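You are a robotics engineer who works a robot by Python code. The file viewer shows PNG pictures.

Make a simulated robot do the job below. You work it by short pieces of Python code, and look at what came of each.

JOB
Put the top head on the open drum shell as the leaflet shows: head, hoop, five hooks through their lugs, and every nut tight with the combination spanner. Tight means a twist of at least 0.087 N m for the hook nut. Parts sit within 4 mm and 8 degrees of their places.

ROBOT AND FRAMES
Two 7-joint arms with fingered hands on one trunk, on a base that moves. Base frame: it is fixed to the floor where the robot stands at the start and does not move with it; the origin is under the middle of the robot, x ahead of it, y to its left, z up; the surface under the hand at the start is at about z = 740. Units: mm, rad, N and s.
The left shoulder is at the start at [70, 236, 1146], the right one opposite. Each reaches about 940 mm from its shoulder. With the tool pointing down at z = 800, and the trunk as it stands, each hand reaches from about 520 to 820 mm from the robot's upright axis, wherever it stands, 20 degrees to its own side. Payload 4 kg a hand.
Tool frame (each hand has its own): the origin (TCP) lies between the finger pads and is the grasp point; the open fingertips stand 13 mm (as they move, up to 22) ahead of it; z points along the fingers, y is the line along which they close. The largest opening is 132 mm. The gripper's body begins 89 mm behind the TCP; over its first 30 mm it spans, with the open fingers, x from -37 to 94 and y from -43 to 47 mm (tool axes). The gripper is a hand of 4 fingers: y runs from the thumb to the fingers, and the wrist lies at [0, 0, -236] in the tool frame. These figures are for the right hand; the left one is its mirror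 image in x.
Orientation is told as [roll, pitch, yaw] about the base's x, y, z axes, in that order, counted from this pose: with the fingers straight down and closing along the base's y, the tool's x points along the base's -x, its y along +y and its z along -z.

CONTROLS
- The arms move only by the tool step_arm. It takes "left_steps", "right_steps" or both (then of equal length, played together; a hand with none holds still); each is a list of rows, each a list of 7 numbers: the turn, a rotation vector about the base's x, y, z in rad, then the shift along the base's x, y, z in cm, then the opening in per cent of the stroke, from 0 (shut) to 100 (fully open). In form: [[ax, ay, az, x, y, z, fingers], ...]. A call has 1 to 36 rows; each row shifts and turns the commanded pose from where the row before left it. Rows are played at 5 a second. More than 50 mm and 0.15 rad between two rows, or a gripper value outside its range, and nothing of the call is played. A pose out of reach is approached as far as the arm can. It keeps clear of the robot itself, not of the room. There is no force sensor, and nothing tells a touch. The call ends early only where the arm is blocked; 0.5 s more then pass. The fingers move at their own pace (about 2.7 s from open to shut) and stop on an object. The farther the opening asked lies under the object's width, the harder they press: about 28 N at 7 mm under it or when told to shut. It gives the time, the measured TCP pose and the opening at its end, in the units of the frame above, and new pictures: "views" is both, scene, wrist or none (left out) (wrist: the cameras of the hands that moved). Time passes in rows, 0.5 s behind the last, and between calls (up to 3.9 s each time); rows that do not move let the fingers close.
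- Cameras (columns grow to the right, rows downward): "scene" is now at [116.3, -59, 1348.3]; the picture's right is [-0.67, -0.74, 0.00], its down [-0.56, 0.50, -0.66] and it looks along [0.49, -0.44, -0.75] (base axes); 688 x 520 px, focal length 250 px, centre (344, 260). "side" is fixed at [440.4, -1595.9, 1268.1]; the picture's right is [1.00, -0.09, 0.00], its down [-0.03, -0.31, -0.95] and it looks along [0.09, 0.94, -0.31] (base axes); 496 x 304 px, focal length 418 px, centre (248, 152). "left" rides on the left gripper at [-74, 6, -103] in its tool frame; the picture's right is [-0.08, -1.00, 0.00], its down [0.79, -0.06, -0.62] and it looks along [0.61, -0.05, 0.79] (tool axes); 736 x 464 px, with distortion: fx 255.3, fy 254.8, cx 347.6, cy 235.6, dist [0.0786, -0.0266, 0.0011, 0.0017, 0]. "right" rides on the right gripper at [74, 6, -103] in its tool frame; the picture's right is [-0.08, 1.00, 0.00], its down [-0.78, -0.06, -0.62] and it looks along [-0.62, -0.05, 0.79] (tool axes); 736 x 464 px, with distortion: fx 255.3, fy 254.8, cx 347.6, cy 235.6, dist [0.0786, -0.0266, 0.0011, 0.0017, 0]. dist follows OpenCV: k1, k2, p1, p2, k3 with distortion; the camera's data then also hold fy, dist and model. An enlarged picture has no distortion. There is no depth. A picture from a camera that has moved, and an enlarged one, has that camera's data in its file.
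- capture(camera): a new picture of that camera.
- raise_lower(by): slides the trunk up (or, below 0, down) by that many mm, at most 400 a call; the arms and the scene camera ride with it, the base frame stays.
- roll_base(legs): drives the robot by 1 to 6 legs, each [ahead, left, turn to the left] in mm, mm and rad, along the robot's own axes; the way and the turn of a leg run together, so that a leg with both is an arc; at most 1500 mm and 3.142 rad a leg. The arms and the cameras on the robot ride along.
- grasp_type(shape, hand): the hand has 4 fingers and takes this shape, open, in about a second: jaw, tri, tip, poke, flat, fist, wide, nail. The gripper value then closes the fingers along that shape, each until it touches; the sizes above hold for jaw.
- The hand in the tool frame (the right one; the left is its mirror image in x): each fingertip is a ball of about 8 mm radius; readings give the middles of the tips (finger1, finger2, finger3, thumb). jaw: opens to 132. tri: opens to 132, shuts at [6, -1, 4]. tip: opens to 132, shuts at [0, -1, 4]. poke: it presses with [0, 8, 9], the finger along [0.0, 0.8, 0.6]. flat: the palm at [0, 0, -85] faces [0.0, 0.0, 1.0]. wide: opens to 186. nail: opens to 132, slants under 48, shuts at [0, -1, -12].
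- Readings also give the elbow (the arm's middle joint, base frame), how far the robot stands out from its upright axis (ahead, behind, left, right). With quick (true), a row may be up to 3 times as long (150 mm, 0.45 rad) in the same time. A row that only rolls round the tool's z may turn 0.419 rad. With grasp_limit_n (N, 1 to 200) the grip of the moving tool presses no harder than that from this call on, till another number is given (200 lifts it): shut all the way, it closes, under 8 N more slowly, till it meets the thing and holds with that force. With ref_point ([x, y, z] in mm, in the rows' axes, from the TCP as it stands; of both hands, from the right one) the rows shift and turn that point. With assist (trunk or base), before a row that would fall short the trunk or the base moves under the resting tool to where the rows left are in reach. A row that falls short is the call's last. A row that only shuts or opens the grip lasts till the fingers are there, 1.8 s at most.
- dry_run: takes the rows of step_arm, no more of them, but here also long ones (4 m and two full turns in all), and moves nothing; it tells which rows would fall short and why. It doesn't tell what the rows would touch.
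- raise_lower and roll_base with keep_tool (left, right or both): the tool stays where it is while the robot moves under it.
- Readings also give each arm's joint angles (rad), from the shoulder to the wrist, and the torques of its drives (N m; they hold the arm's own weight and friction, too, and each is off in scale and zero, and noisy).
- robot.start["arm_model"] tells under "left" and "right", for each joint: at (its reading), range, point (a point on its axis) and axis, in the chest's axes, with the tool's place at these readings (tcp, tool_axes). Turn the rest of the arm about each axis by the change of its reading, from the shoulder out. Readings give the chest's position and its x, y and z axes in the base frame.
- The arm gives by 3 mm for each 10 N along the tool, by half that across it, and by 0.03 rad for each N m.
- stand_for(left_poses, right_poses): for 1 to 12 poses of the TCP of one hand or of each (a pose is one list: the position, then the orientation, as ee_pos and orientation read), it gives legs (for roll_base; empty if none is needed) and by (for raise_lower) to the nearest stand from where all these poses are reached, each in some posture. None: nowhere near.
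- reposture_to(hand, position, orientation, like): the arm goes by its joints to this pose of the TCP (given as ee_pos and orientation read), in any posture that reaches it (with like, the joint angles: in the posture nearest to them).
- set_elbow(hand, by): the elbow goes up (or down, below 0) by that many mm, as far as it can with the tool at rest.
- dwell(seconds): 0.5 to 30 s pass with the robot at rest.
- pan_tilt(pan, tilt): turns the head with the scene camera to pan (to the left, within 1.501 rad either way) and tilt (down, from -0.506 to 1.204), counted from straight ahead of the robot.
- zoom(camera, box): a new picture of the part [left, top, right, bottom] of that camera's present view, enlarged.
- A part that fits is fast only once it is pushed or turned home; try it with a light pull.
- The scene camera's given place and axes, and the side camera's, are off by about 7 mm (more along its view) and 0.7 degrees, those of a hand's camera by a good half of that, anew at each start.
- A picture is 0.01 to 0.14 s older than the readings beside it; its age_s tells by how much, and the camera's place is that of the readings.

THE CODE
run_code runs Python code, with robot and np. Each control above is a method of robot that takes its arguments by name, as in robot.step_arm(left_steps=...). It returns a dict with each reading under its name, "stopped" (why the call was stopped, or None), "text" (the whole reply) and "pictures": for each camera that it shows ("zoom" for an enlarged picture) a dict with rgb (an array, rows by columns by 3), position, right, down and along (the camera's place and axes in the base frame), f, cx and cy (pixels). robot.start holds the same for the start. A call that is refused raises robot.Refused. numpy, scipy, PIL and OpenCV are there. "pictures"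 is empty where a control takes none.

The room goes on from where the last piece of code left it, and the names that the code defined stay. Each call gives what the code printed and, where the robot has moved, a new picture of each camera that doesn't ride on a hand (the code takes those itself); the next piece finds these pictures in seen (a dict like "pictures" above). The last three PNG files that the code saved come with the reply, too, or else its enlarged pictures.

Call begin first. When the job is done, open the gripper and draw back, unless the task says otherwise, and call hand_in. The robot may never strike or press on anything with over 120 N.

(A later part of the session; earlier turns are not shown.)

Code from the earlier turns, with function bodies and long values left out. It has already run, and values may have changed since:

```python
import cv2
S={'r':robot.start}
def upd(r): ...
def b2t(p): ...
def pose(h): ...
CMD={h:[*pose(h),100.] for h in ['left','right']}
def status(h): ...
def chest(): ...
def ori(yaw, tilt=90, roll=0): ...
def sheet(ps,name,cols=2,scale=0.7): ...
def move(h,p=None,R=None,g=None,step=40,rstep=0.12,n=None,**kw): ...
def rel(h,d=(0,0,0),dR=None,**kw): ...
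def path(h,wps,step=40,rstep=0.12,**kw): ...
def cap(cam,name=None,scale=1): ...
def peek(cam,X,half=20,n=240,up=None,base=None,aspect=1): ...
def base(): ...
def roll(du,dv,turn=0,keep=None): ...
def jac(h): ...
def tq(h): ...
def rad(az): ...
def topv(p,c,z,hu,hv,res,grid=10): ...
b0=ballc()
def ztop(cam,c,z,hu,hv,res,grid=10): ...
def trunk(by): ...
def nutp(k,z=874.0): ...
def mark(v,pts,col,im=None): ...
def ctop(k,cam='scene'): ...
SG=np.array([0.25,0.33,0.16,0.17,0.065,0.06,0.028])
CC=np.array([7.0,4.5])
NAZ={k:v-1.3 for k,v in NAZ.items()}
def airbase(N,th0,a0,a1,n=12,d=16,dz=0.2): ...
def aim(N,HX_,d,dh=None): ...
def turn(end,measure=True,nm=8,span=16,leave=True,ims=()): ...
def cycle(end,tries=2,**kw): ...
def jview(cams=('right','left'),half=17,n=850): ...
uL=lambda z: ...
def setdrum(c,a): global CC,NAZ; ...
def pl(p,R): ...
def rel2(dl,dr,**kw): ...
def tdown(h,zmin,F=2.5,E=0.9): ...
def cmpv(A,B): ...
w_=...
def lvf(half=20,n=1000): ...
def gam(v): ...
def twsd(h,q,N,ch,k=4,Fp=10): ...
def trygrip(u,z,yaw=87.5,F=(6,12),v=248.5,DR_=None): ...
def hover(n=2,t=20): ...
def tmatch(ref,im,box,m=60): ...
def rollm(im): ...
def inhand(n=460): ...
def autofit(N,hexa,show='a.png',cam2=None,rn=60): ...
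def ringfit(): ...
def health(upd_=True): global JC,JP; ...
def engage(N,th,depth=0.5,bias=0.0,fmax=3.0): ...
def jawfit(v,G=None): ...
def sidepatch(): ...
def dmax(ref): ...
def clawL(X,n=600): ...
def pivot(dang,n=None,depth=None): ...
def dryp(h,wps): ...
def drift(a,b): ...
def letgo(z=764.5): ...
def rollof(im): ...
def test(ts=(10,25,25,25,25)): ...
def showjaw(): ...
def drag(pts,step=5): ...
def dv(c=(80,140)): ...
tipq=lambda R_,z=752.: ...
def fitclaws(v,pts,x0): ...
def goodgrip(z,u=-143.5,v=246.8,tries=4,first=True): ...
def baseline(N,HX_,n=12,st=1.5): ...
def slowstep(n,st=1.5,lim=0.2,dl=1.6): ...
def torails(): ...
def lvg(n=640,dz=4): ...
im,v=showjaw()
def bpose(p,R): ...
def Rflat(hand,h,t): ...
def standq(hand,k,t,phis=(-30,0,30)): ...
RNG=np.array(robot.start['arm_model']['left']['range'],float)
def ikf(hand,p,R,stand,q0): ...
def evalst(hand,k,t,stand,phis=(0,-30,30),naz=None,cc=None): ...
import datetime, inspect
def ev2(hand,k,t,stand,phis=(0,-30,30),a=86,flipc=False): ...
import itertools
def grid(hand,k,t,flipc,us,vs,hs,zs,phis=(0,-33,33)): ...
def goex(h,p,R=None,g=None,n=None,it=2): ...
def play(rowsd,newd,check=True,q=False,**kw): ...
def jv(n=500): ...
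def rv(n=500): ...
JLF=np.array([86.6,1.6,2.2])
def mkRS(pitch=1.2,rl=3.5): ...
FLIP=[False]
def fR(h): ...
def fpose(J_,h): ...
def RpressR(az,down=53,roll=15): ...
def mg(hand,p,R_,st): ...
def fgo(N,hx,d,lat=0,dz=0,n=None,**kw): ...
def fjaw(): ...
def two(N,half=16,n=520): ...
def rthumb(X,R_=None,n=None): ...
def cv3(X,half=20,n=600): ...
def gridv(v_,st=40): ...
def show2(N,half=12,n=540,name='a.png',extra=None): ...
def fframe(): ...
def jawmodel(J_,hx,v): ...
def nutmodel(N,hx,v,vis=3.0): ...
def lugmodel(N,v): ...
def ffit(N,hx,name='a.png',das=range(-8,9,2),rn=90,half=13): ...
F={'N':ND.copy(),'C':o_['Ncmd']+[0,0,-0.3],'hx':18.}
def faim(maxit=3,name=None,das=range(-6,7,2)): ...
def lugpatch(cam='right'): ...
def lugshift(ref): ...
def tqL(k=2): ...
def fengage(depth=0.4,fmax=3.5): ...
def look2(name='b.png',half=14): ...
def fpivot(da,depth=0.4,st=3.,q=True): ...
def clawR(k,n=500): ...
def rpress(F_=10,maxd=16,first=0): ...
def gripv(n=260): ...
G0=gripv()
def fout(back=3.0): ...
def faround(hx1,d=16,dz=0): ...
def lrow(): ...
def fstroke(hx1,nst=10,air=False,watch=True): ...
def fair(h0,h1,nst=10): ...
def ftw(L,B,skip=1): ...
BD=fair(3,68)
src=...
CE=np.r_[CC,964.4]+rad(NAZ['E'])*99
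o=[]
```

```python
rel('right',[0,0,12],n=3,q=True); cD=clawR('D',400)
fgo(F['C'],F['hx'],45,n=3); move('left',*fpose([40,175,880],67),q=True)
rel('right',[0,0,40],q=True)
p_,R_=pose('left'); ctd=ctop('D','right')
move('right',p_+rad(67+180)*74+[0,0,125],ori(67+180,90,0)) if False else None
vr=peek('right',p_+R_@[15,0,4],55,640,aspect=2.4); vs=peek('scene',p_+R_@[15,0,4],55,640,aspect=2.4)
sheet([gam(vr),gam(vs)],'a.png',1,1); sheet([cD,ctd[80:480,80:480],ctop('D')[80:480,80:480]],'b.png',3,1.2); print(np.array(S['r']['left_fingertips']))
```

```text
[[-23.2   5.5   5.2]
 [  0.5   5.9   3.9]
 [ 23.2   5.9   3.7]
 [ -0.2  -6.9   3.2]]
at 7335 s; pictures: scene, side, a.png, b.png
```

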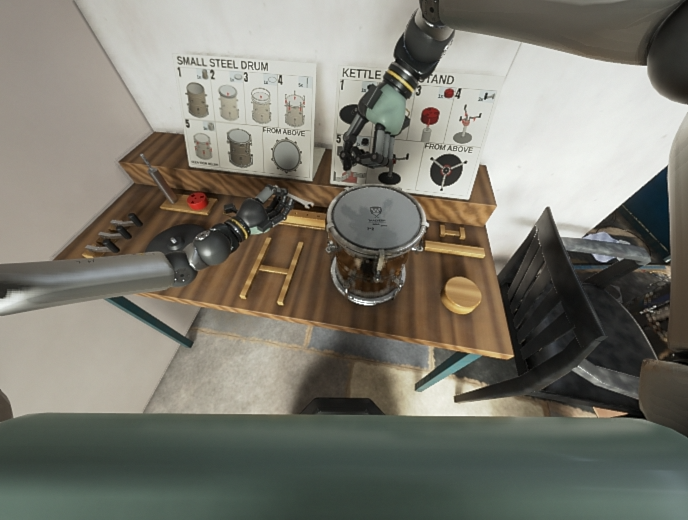

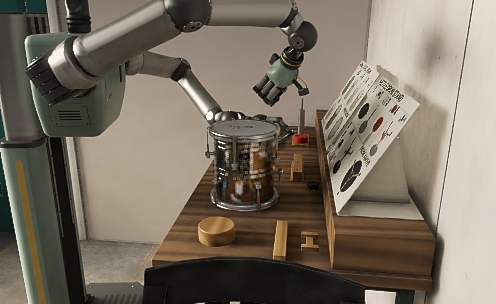

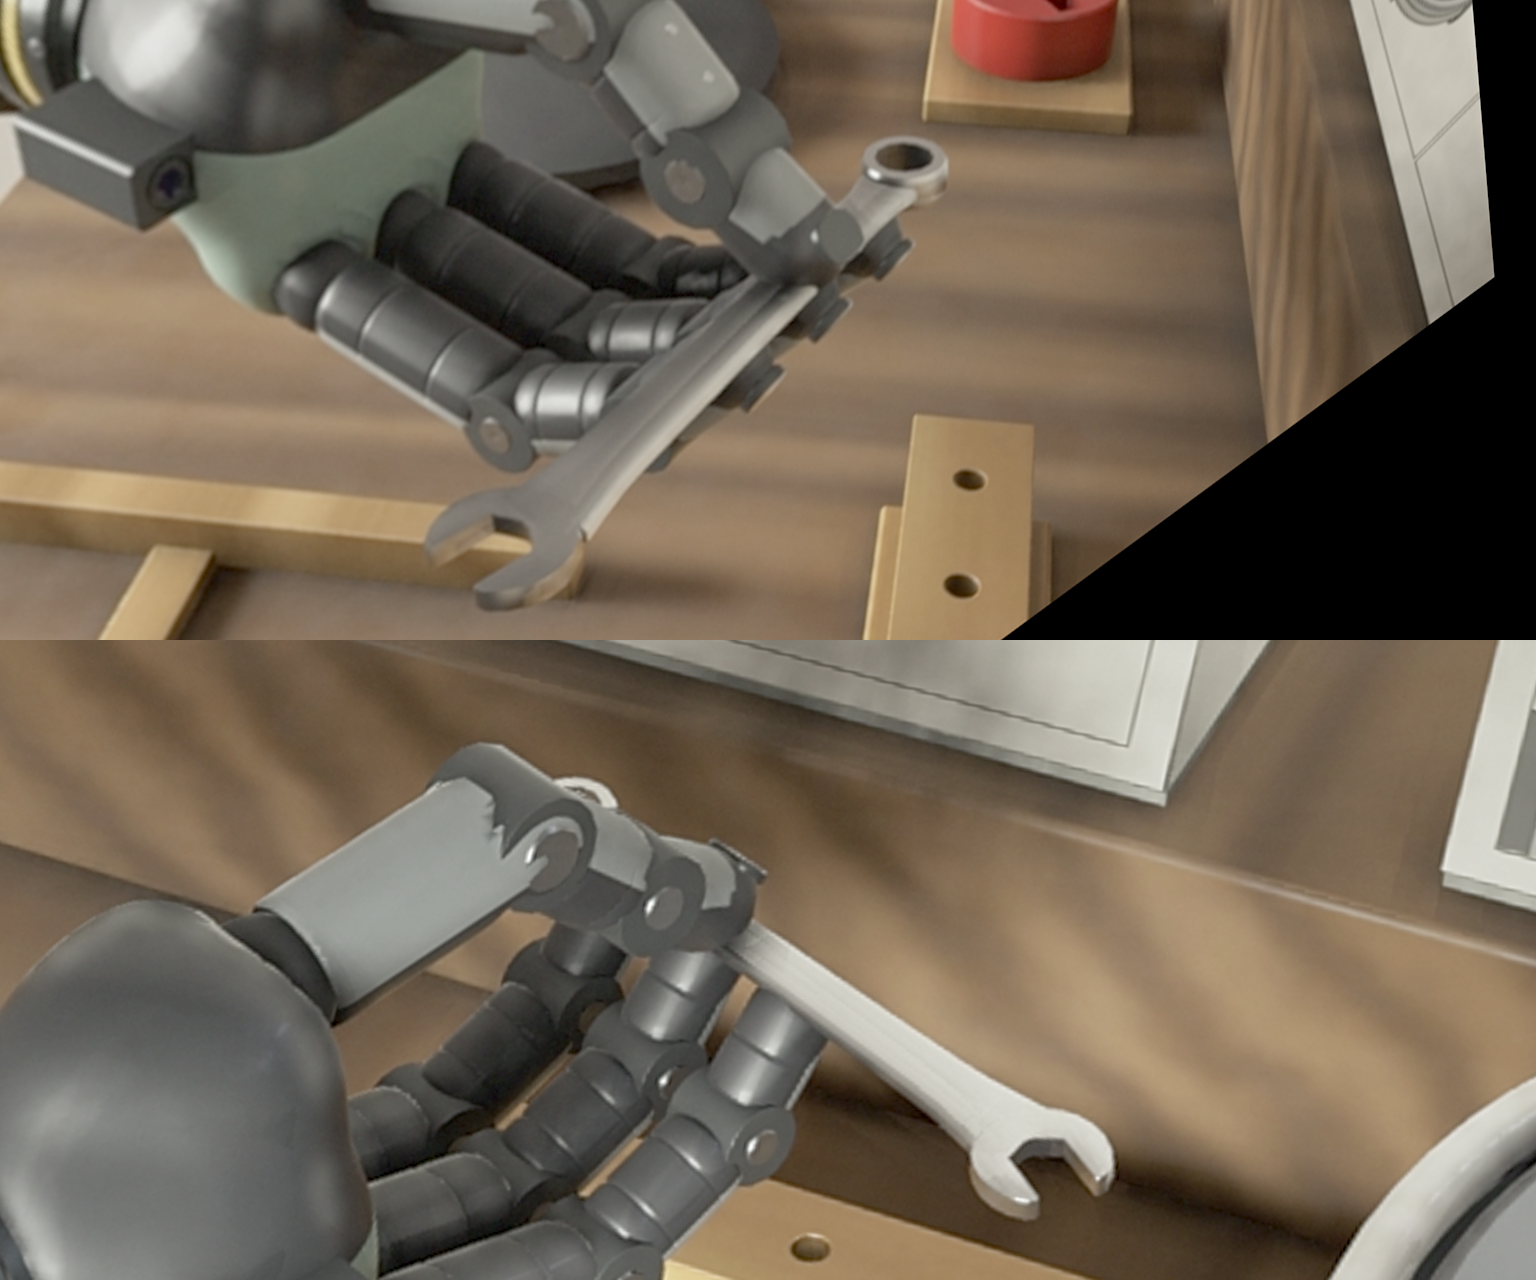

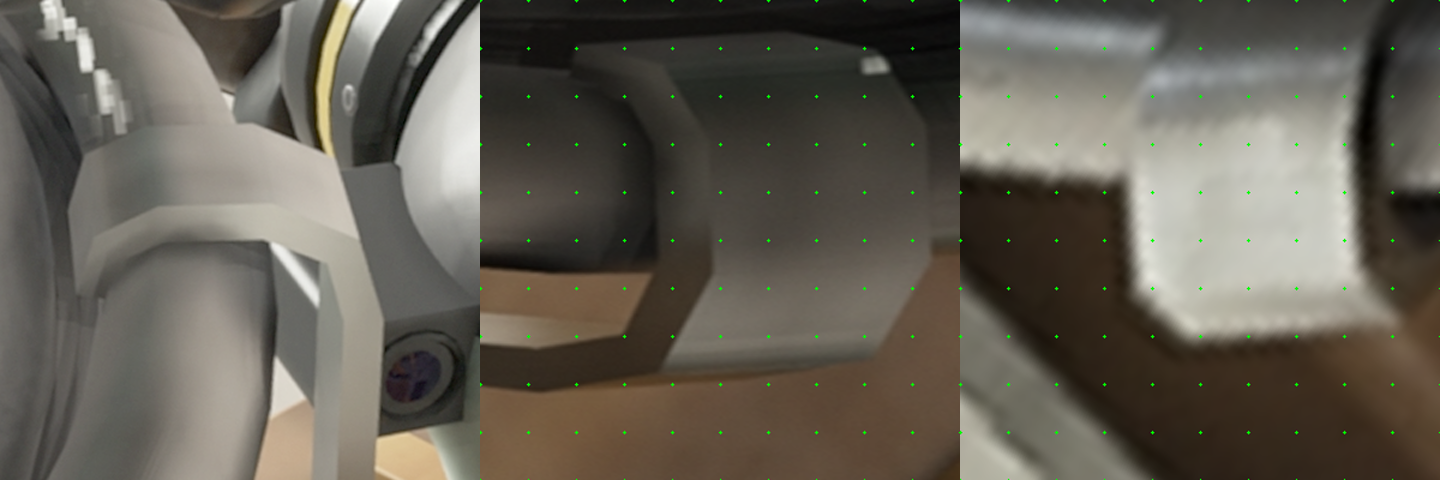

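```python
JLF=JLF+[0,-0.9,2.2]; JOFF=14.6
print(b2t([0,0,0]), {k:v for k,v in S['r'].items() if 'stands' in k or 'out' in k})
for st in [(-760,-340,35,1130),(-780,-320,35,1130),(-760,-300,30,1130),(-800,-300,30,1130)]:
    print(st,ev2('left','E',90,st,(0,-30,34))[0],ev2('left','E',90,st,(0,-47))[0],mg('right',CE+[0,0,10],RpressR(40),st)[0])
r_=robot.pan_tilt(pan=-1.5,tilt=1.1); a_=cap('scene'); r_=upd(robot.pan_tilt(pan=0.0,tilt=0.95))
pts=np.array([[-760+370*np.cos(a),-340+370*np.sin(a),0] for a in np.radians(np.arange(0,360,6))]); dd=(pts-a_['position'])@a_['along']
sheet([mark(a_,pts[dd>50],(255,0,0))],'a.png',1,1.6); s_=cap('side'); sheet([mark(s_,pts,(255,0,0))],'b.png',1,2)
```

```text
[-674.622  306.087    0.   ] {"right joints allow a turn about the tool's z of": [4.538, -2.618], 'stands out': [719.0, 288.0, 598.0, 389.0]}
(-760, -340, 35, 1130) 0.3 0.07 0.41
(-780, -320, 35, 1130) 0.32 -0.03 0.42
(-760, -300, 30, 1130) 0.17 0.45 0.43
(-800, -300, 30, 1130) 0.28 0.15 0.44
at 7339 s; pictures: scene, side, a.png, b.png
```

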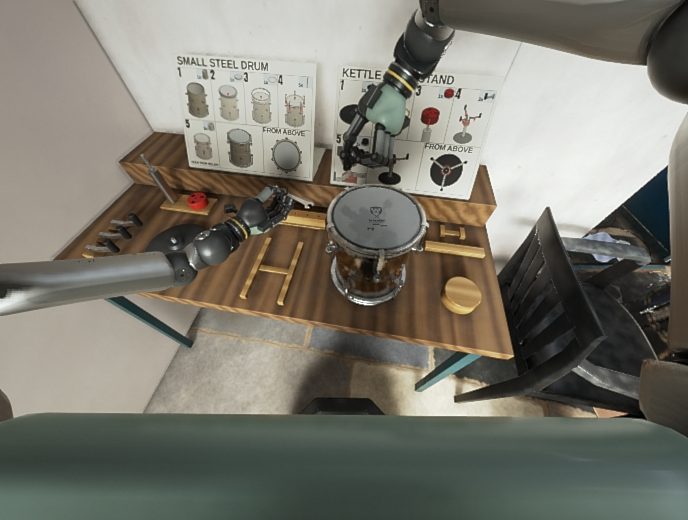

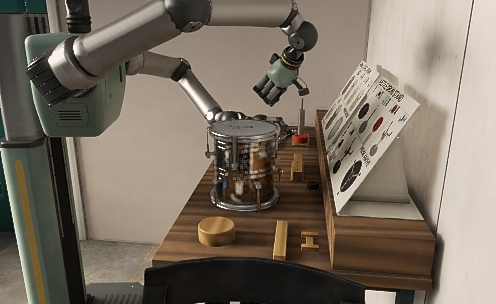

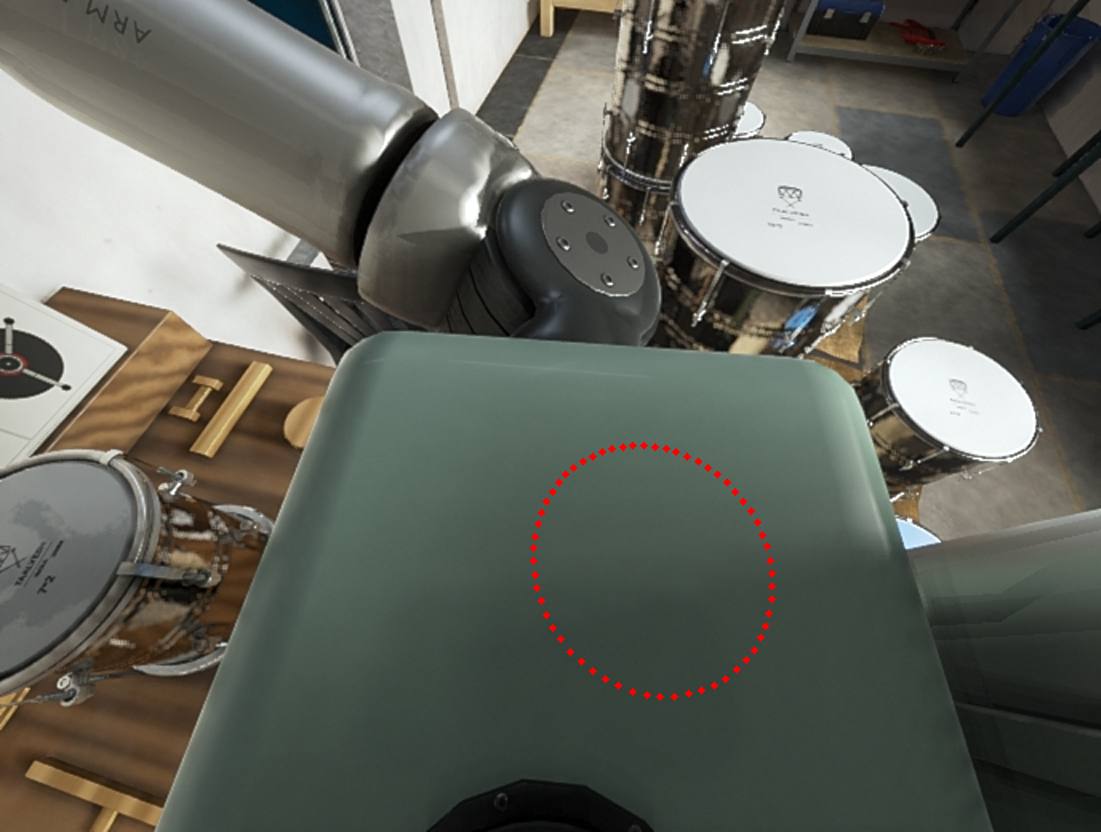

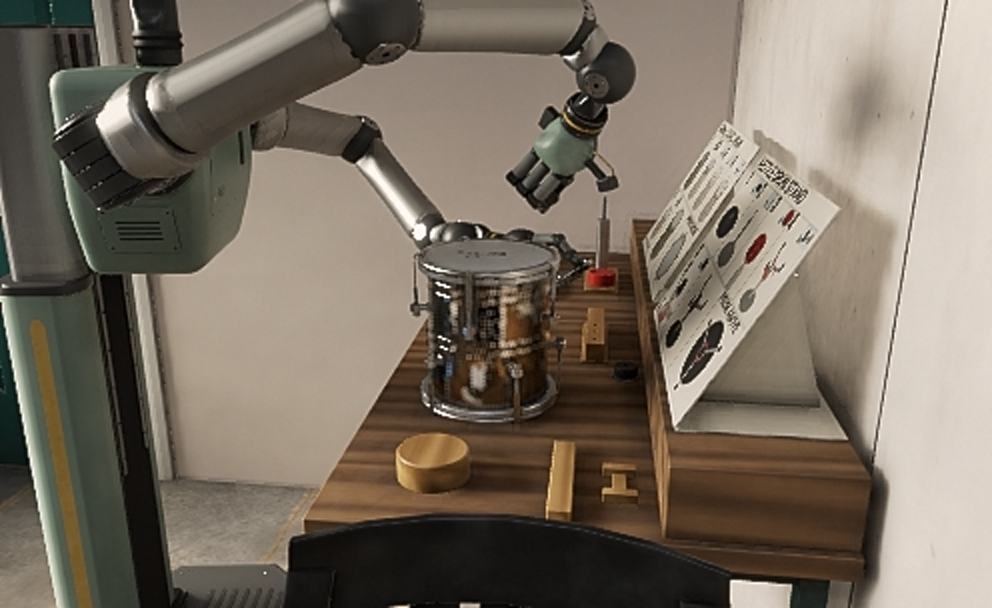

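```python
SC1=a_
path('right',[([0,-20,1080],ori(140,90,0),None,None),([-170,-260,1080],ori(185,80,0),None,None)],rstep=0.15)
w_=cap('right'); im=topv(w_,(-800,-500),0,800,800,2,100); 
cv2.circle(im,(int((300+320)/2),int((0+780)/2)),int(330/2),(255,0,0),1); b0=base()[0]; cv2.circle(im,(int((300-b0[1])/2),int((0-b0[0])/2)),int(330/2),(0,255,255),1)
sheet([gam(im)],'a.png',1,1.2); sheet([gam(w_)],'b.png',1,1.6)
```

```text
Traceback (most recent call last):
  File "code762", line 2, in <module>
    path('right',[([0,-20,1080],ori(140,90,0),None,None),([-170,-260,1080],ori(185,80,0),None,None)],rstep=0.15)
    ~~~~^^^^^^^^^^^^^^^^^^^^^^^^^^^^^^^^^^^^^^^^^^^^^^^^^^^^^^^^^^^^^^^^^^^^^^^^^^^^^^^^^^^^^^^^^^^^^^^^^^^^^^^^
  File "code15", line 33, in path
    return play({h:rows},{h:st},**kw)
  File "code741", line 10, in play
    raise Trouble('dry: '+d['text'][:500])
Trouble: dry: right hand would fall short: row 13 (row 13: joint 1, 5 at its end (1 is at the shoulder); short by 7.0 mm and 0.017 rad; another posture of the arm reaches the last pose; with assist the robot looks for a place from which the rows are in reach)
right fingertips at the last pose, as now bent (base frame): [[393.0, -679.0, 1108.0], [371.0, -676.0, 1112.0], [348.0, -673.0, 1116.0], [366.0, -664.0, 1076.0]]
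at 7339 s; pictures: scene, side
```

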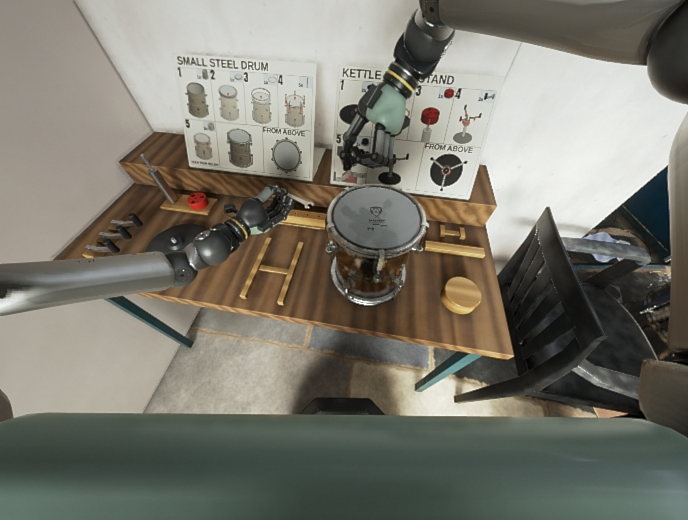

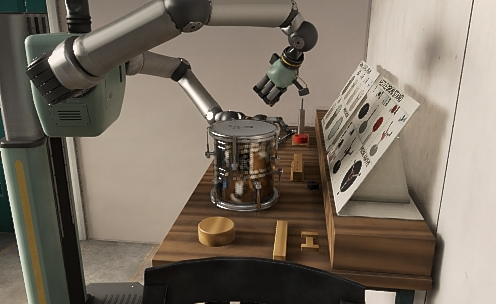

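```python
path('right',[([0,-40,1060],ori(140,90,0),None,None),([-90,-220,1000],ori(195,90,0),None,None)],rstep=0.15)
def floorview():
    w_=cap('right'); im=topv(w_,(-800,-500),0,800,800,2,100); 
    cv2.circle(im,(int((300+320)/2),int((0+780)/2)),int(330/2),(255,0,0),1); b0=base()[0]; cv2.circle(im,(int((300-b0[1])/2),int((0-b0[0])/2)),int(330/2),(0,255,255),1)
    sheet([gam(im)],'a.png',1,1.2); sheet([gam(w_)],'b.png',1,1.6); return w_
w_=floorview()
```

```text
right pos [ -89.5 -221.  1000.4] rpy [  -0.1   -0.1 -165. ] w 0.0 | err [ 0.5 -1.   0.4] [0.1 0.1 0. ] g 100 q [ 2.69  0.8  -2.4   2.15 -1.26  0.63 -2.1 ] t 7342.2
at 7342 s; pictures: scene, side, a.png, b.png
```

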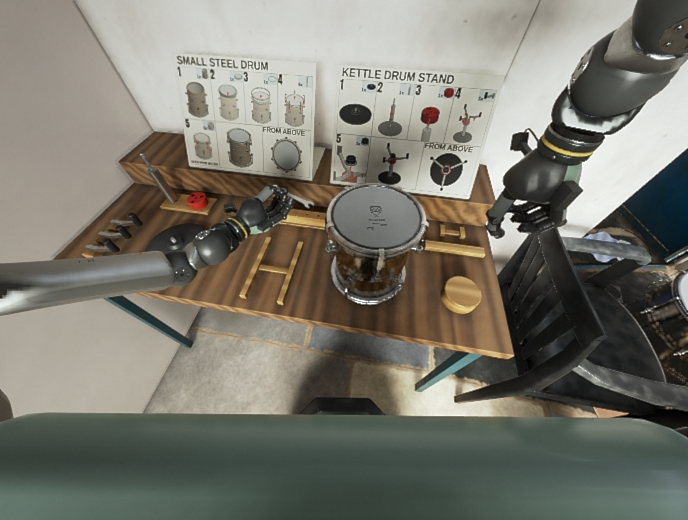

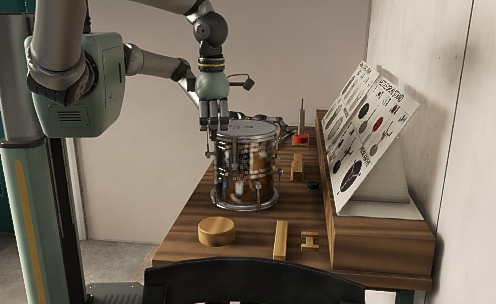

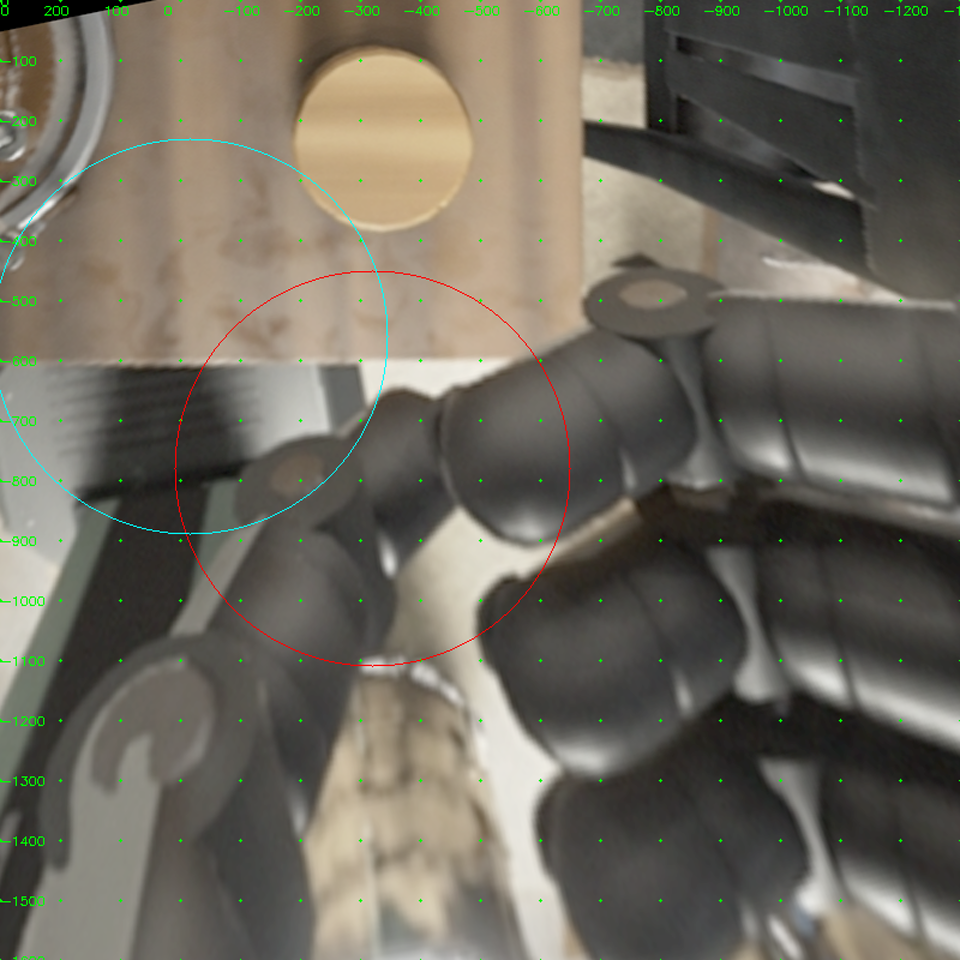

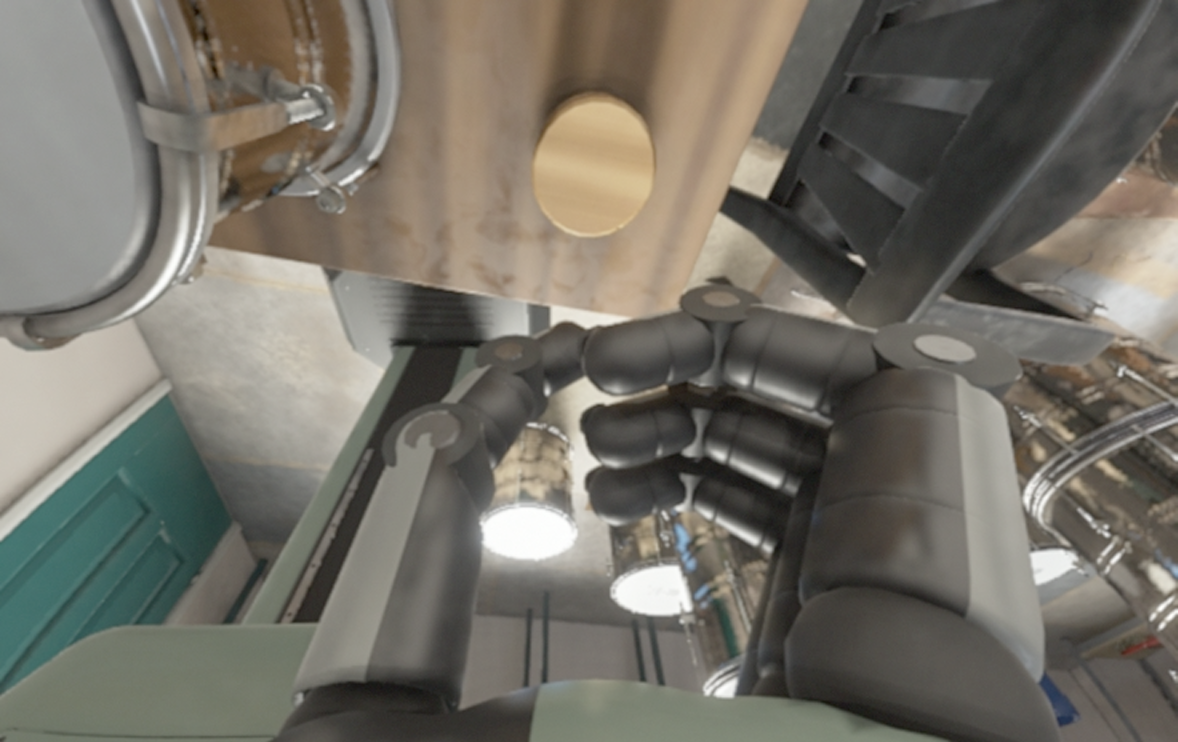

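```python
o=[]
for st in itertools.product((-640,-690,-730),(-100,-30,40),(10,25),(1130,)):
    m1=ev2('left','E',90,st,(-45,-76,-8))[0]
    if m1>0.1: o.append((float(m1),st,[(a_,mg('right',CE+[0,0,10],RpressR(a_),st)[0]) for a_ in (-25,-10,10,30)]))
for x_ in sorted(o,reverse=True): print(x_)
CA=np.r_[CC,964.4]+rad(NAZ['A'])*99; o=[]
for st in itertools.product((-660,-720),(-100,-30,40,110),(-10,10,25),(1130,)):
    m1=ev2('left','A',-90,st,(0,-25,35))[0]
    if m1>0.1: o.append((float(m1),st,[(a_,mg('right',CA+[0,0,10],RpressR(a_),st)[0]) for a_ in (60,80,100)]))
for x_ in sorted(o,reverse=True): print('A',x_)
```

```text
A (0.57, (-720, -30, 25, 1130), [(60, 0.21), (80, 0.36), (100, 0.39)])
A (0.56, (-720, 110, 10, 1130), [(60, 0.37), (80, 0.42), (100, 0.39)])
A (0.54, (-660, 110, 10, 1130), [(60, 0.16), (80, 0.34), (100, 0.36)])
A (0.54, (-720, -100, 25, 1130), [(60, 0.28), (80, 0.41), (100, 0.48)])
A (0.53, (-660, 40, 25, 1130), [(60, -0.03), (80, 0.14), (100, 0.25)])
A (0.53, (-720, 40, 10, 1130), [(60, 0.37), (80, 0.5), (100, 0.48)])
A (0.46, (-720, 40, 25, 1130), [(60, 0.19), (80, 0.31), (100, 0.26)])
A (0.44, (-720, 110, -10, 1130), [(60, 0.6), (80, 0.6), (100, 0.56)])
A (0.43, (-660, -30, 25, 1130), [(60, 0.0), (80, 0.15), (100, 0.32)])
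A (0.42, (-720, -30, 10, 1130), [(60, 0.42), (80, 0.56), (100, 0.54)])
A (0.41, (-660, 110, 25, 1130), [(60, -0.0), (80, 0.17), (100, 0.1)])
A (0.39, (-660, 40, 10, 1130), [(60, 0.16), (80, 0.32), (100, 0.46)])
A (0.37, (-660, -100, 25, 1130), [(60, 0.08), (80, 0.21), (100, 0.38)])
A (0.36, (-720, -100, 10, 1130), [(60, 0.49), (80, 0.6), (100, 0.6)])
A (0.32, (-720, 110, 25, 1130), [(60, 0.21), (80, 0.22), (100, 0.09)])
A (0.31, (-660, 110, -10, 1130), [(60, 0.44), (80, 0.59), (100, 0.56)])
A (0.31, (-720, 40, -10, 1130), [(60, 0.63), (80, 0.64), (100, 0.61)])
A (0.28, (-660, -30, 10, 1130), [(60, 0.21), (80, 0.35), (100, 0.52)])
A (0.22, (-660, -100, 10, 1130), [(60, 0.3), (80, 0.43), (100, 0.59)])
A (0.21, (-720, -30, -10, 1130), [(60, 0.66), (80, 0.68), (100, 0.6)])
A (0.2, (-660, 40, -10, 1130), [(60, 0.46), (80, 0.61), (100, 0.62)])
A (0.16, (-720, -100, -10, 1130), [(60, 0.58), (80, 0.57), (100, 0.45)])
at 7342 s; pictures: none, as the robot has not moved
```

```python
def sweep(hand,k,t,st,phs,q0=None):
    n_=nutp(k,875); m=9; qs=[]; q=[1.3,0.8,-1.9,1.5,0.4,0.3,-1.8] if q0 is None else q0
    for ph in phs:
        q,e_,el,wr=ikf(hand,n_+rad(NAZ[k]+ph)*88,Rflat(hand,NAZ[k]+ph,t),st,q)
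        if e_>0.02: return -1,qs
        m=min(m,np.minimum(q-RNG[:,0],RNG[:,1]-q)[[0,1,2,4,5,6]].min(),q[3]-0.5,2.45-q[3]); qs.append(q.round(1))
    return round(float(m),2),qs
o=[]
for st in itertools.product((-660,-720),(-220,-150,-80,0),(15,30,45),(1060,1130,1230)):
    m1,qs=sweep('left','E',90,st,(-78,-60,-45,-30,-20,-10))
    o.append((m1,st,qs[0] if qs else None,qs[-1] if qs else None))
for x_ in sorted(o,key=lambda x:-x[0])[:8]: print(x_,[(a_,mg('right',CE+[0,0,10],RpressR(a_),x_[1])[0]) for a_ in (-15,5,30)])
```

```text
(0.42, (-660, -220, 30, 1060), array([ 1.3,  0.5, -1.7,  1. ,  0.3,  0.8, -1.6]), array([ 0.9,  0.7, -1.6,  2. ,  1. , -0.8, -2.6])) [(-15, 0.06), (5, 0.21), (30, 0.3)]
(0.39, (-720, -220, 15, 1130), array([ 1.2,  0.7, -1.7,  0.9,  0.5,  0.9, -1.6]), array([ 0.6,  0.8, -1.3,  1.9,  1.1, -0.7, -2.6])) [(-15, -9), (5, 0.08), (30, 0.32)]
(0.38, (-720, -220, 15, 1060), array([ 1.3,  0.8, -1.7,  1.1,  0.4,  0.8, -1.6]), array([ 0.8,  0.9, -1.4,  2. ,  1.1, -0.8, -2.6])) [(-15, -9), (5, 0.03), (30, 0.29)]
(0.35, (-660, -220, 30, 1130), array([ 1.2,  0.4, -1.7,  0.9,  0.4,  0.9, -1.7]), array([ 0.8,  0.6, -1.5,  1.9,  1. , -0.6, -2.6])) [(-15, 0.09), (5, 0.22), (30, 0.31)]
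(0.34, (-660, -220, 15, 1230), array([ 0.9,  0.7, -1.7,  0.8,  0.6,  0.9, -1.6]), array([ 0.2,  0.7, -1.1,  1.8,  1.1, -0.3, -2.6])) [(-15, 0.05), (5, 0.17), (30, 0.3)]
(0.33, (-720, -150, 30, 1060), array([ 1.3,  0.3, -1.7,  0.9,  0.3,  0.8, -1.6]), array([ 1. ,  0.4, -1.7,  1.8,  1.1, -0.9, -2.6])) [(-15, 0.15), (5, 0.23), (30, 0.3)]
(0.31, (-660, -150, 45, 1060), array([ 1.3,  0.1, -1.7,  0.8,  0.2,  0.9, -1.7]), array([ 1. ,  0.2, -1.8,  1.8,  1. , -0.9, -2.6])) [(-15, 0.15), (5, 0.18), (30, 0.18)]
(0.25, (-660, -220, 15, 1130), array([ 1.2,  0.9, -1.7,  1.2,  0.5,  0.8, -1.7]), array([ 0.3,  0.8, -1.1,  2.1,  1.1, -0.6, -2.8])) [(-15, -9), (5, 0.06), (30, 0.3)]
at 7342 s; pictures: none, as the robot has not moved
```

```python
path('right',[([-40,-80,1070],ori(120,90,0),None,None),([-30,30,1100],ori(30,90,0),None,None)],rstep=0.15,q=True)
rel('left',[0,0,50],q=True)
roll(-100,0,20); roll(0,-183); trunk(1085-chest()[0][2])
NE=nutp('E',875.5)
move('left',*fpose(NE+rad(80)*70,72),q=True)
rthumb(CE+[0,0,60],RpressR(10)); rthumb(CE+[0,0,22],n=3)
F.update(N=NE.copy(),C=NE.copy(),hx=57.5); fgo(F['C'],57.5,30); status('left'); status('right')
vl,vr=two(NE,24); sheet([mark(v_,[NE],(0,255,0),mark(v_,[fjaw()],(255,0,0),gam(v_))) for v_ in (vl,vr)],'a.png',2,1); sheet(cv3(CE),'b.png',3,1)
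```

```text
base (array([-658.977,  -22.621]), np.float64(29.87974901607243))
left pos [-159.7  457.   928.5] rpy [-86.5   1.2  87.2] w 0.2 | err [0. 0. 0.] [0. 0. 0.] g 0 q [ 1.38  1.09 -1.95  1.96  0.49 -0.25 -1.83] t 7350.7
right pos [-177.8  208.8 1098.5] rpy [-0.2  0.2 50.4] w 0.0 | err [0. 0. 0.] [0. 0. 0.] g 100 q [ 2.52  0.08 -2.18  1.42 -1.27  1.    0.83] t 7350.7
base (array([-661.091, -202.36 ]), np.float64(29.765157457046264))
left pos [-160.3  273.5  929. ] rpy [-86.5   1.2  87.3] w 0.2 | err [0. 0. 0.] [0. 0. 0.] g 0 q [ 1.38  1.09 -1.95  1.96  0.49 -0.25 -1.83] t 7352.7
right pos [-176.7   26.1 1099.9] rpy [-0.2  0.1 50.4] w 0.0 | err [0. 0. 0.] [0. 0. 0.] g 100 q [ 2.52  0.08 -2.18  1.42 -1.27  1.    0.83] t 7352.7
left pos [-159.7  275.9  889.4] rpy [-86.6   1.1  87.1] w 0.2 | err [0. 0. 0.] [0. 0. 0.] g 0 q [ 1.38  1.09 -1.95  1.96  0.5  -0.25 -1.83] t 7353.8
right pos [-177.8   26.4 1059. ] rpy [ 0.   0.2 50.4] w 0.0 | err [0. 0. 0.] [0. 0. 0.] g 100 q [ 2.51  0.08 -2.18  1.43 -1.27  0.99  0.84] t 7353.8
chest [-658.126 -198.712 1087.8  ]
left pos [-57.6 201.2 875.3] rpy [-86.5   1.3  72. ] w 0.2 | err [ 0.8 -1.6  0.6] [-0.1  0.1 -0.1] g 0 q [ 1.38  0.78 -1.91  1.62  0.41 -0.   -1.71] t 7358.5
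right pos [-94.   83.6 991.3] rpy [-11.4 -35.5  28.8] w 0.0 | err [ 1.  -0.5  1.3] [-0.3 -0.1  0. ] g 100 q [ 2.39 -0.   -2.14  1.63 -1.21  0.17  1.6 ] t 7358.5
at 7358 s; pictures: scene, side, a.png, b.png
```

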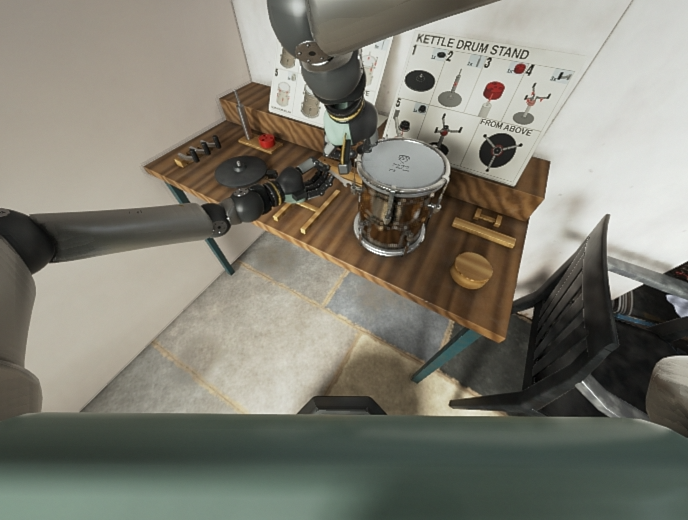

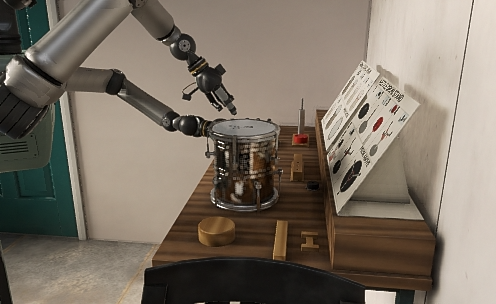

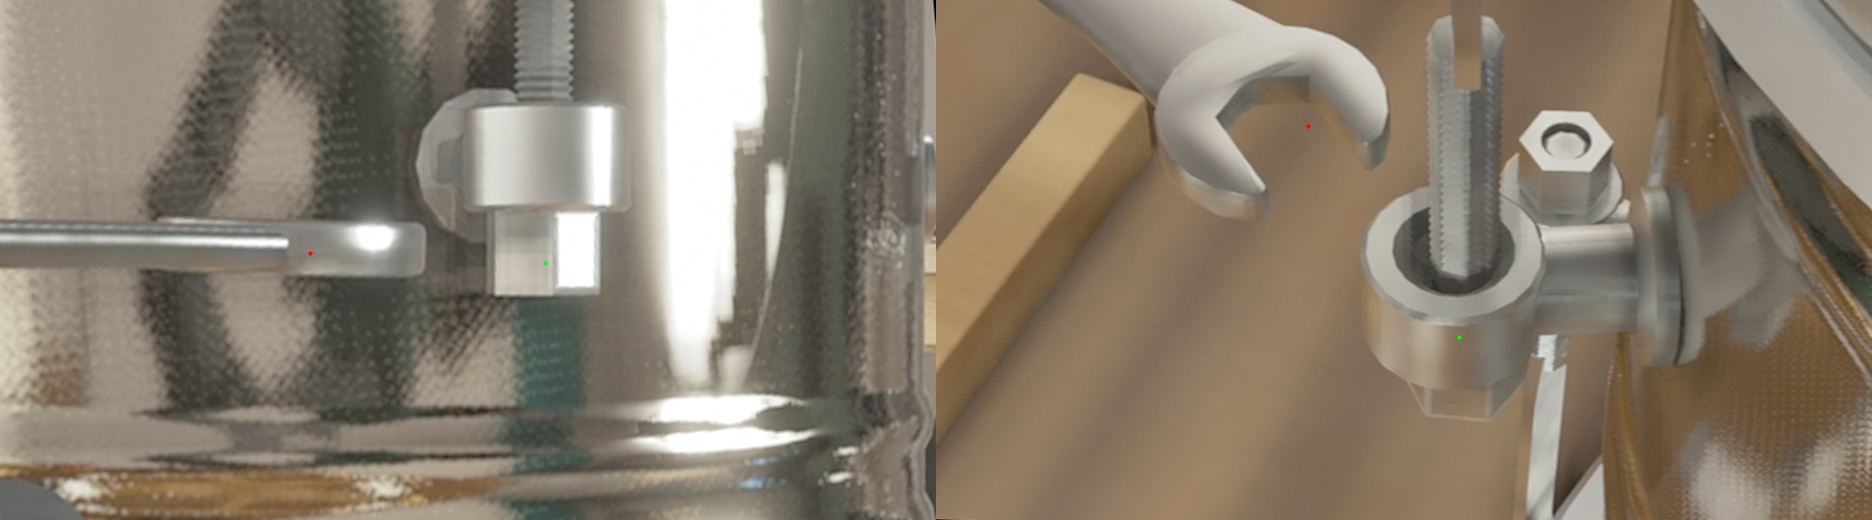

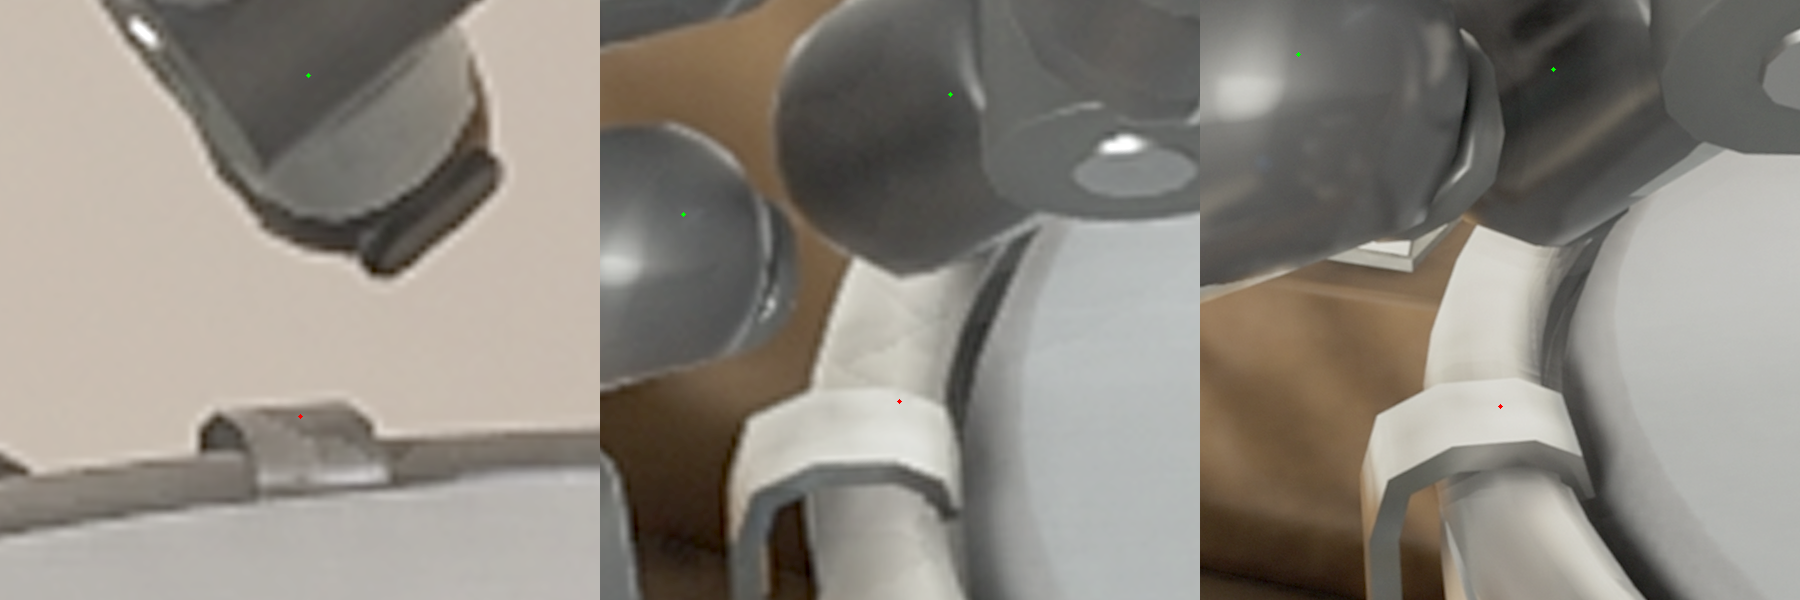

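```python
rel('right',[-2.0,3.5,-4],n=2,q=True); ref=sidepatch(); cE0=clawR('E',400)
rpress(10,first=5); print(dmax(ref))
def faim(maxit=3,name=None,das=range(-6,7,2),d=12.5,half=13):
    for i in range(maxit):
        fgo(F['C'],F['hx'],d,n=2); o=ffit(F['N'],F['hx'],name,das,half=half); F['o']=o
        if not o['ok']: print('POOR FIT'); sheet(o['ims'],'a.png',2,1.15); return False
        F['C']=o['Ncmd']+[0,0,-0.3]; dh=o['hex']-F['hx']; F['hx']=o['hex']
        if abs(o['rel']@rad(o['th']+90))<0.8 and abs(dh)<=2 and abs(o['rel'][2]-0.3)<0.9: return True
    return False
print(faim(2,'a.png',range(-8,9,2),d=19,half=17)); sheet(cv3(CE,16)[::2]+[cE0],'b.png',3,1); print(F['C'].round(1),F['hx'])
```

```text
980.1 f 1.8 | 979.8 f 4.4 | 979.7 f 4.6 | 980.6 f 5.8 | 979.5 f 5.4 | 979.3 f 7.6 | 979.3 f 7.9 | 978.4 f 10.6 | 
(np.float64(0.0), '(0.0,0.0|0.99) (0.0,0.0|1.00) (0.0,0.0|0.99)')
R jaw (86, 90) 0.25 nut (-8, 86) 0.87 hex 50 | L nut (12, 2) 1.14 jaw (0, 4) res [-0.   0.1 -0.4 -0.1] | depth 14.2 lat 5.8 dz 0.9
POOR FIT
False
[-97.   93.7 875.5] 57.5
at 7381 s; pictures: scene, side, a.png, b.png
```

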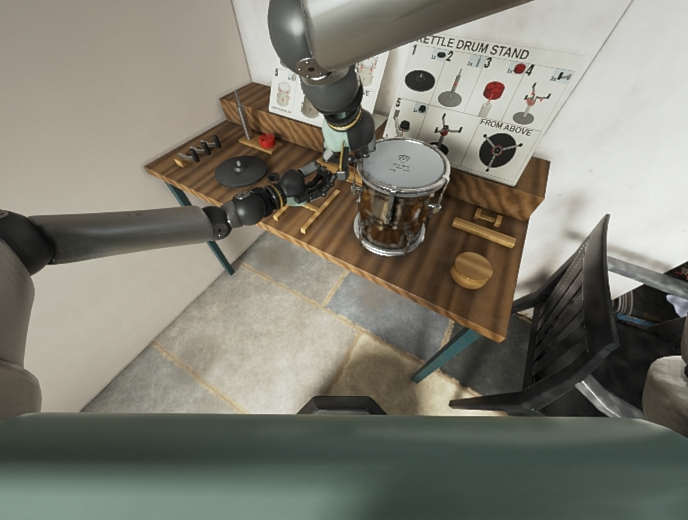

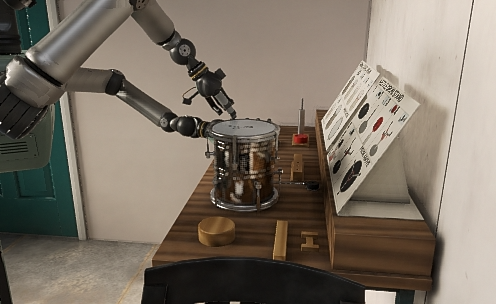

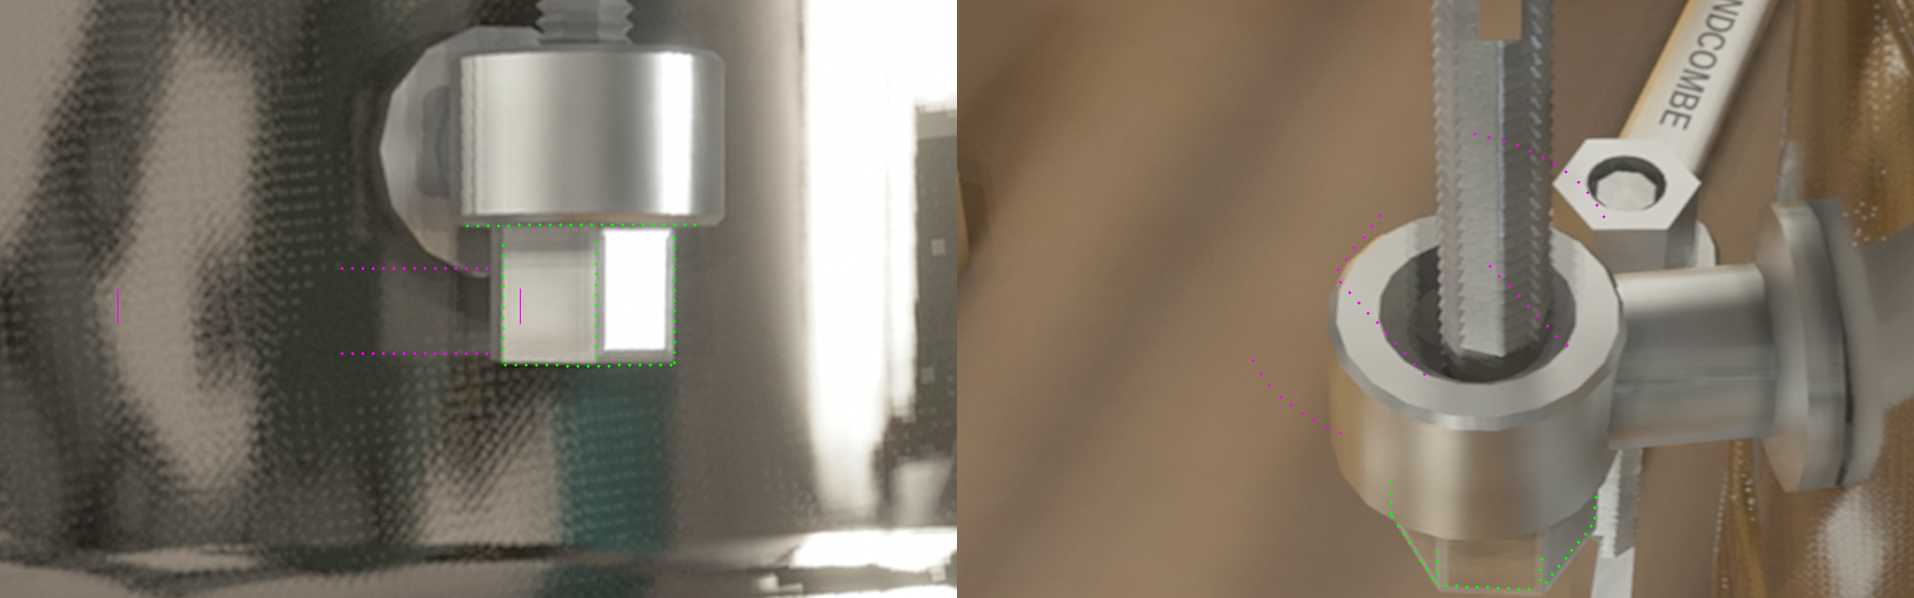

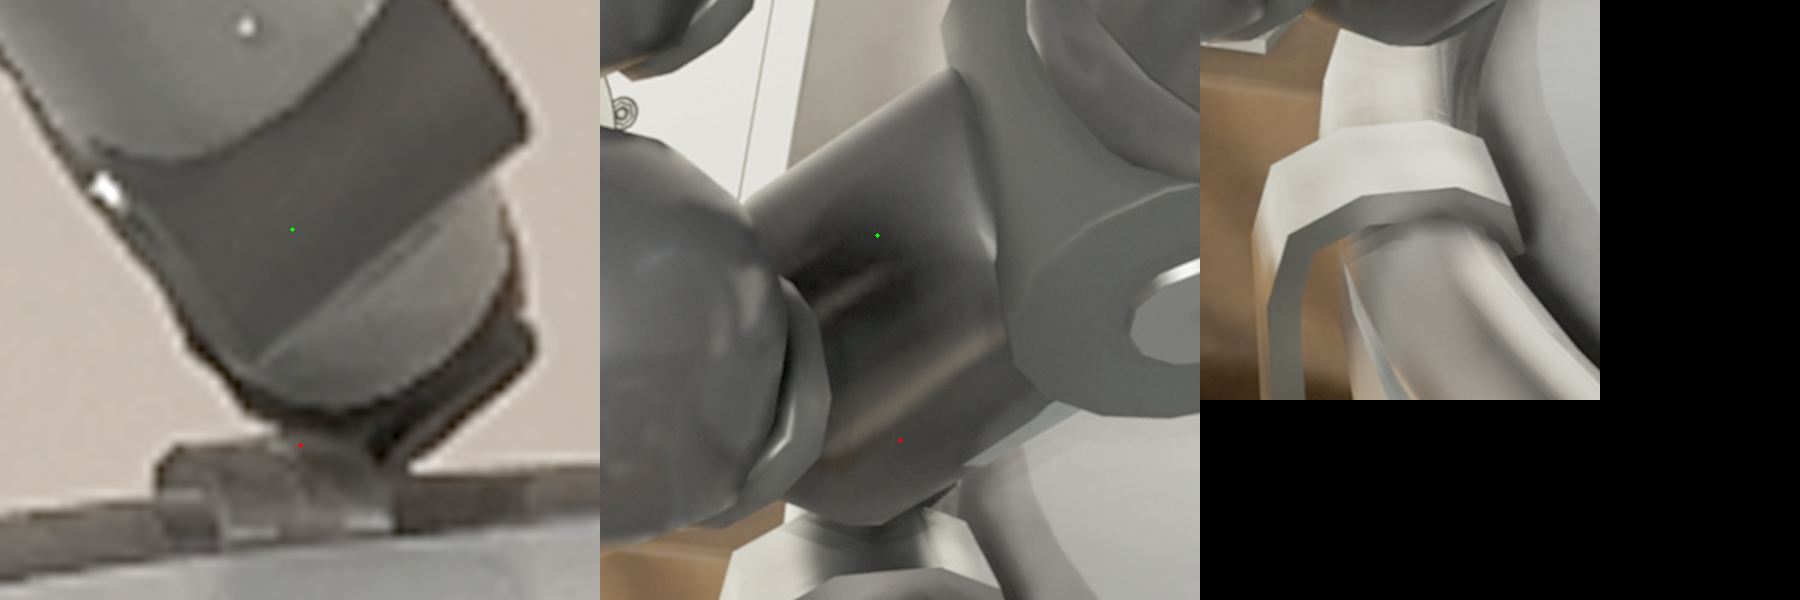

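```python
status('left'); print(np.array(S['r']['left_fingertips']))
rel('right',[0,0,14],n=3,q=True); lv_=cap('left')
move('left',CMD['left'][0]+rad(162)*60+rad(72)*150+[0,0,30],q=True)
move('right',[-130,150,1000],RpressR(10,70),q=True)
t1=ztop('right',(-10,150),742,120,100,0.3); sheet([gam(t1)],'b.png',1,1); sheet([lv_,cap('right')],'c.png',2,1.2)
```

```text
left pos [-64.2 191.9 873.8] rpy [-86.5   1.3  72. ] w 0.0 | err [ 0.1 -1.6 -0.9] [-0.   0.1 -0.1] g 0 q [ 1.38  0.78 -1.91  1.66  0.41 -0.03 -1.72] t 7372.2
[[-23.3  -2.1   2.5]
 [ -0.8  11.3   8.5]
 [ 23.7  -2.3   3.2]
 [  0.1   2.9  -1. ]]
at 7392 s; pictures: scene, side, b.png, c.png
```

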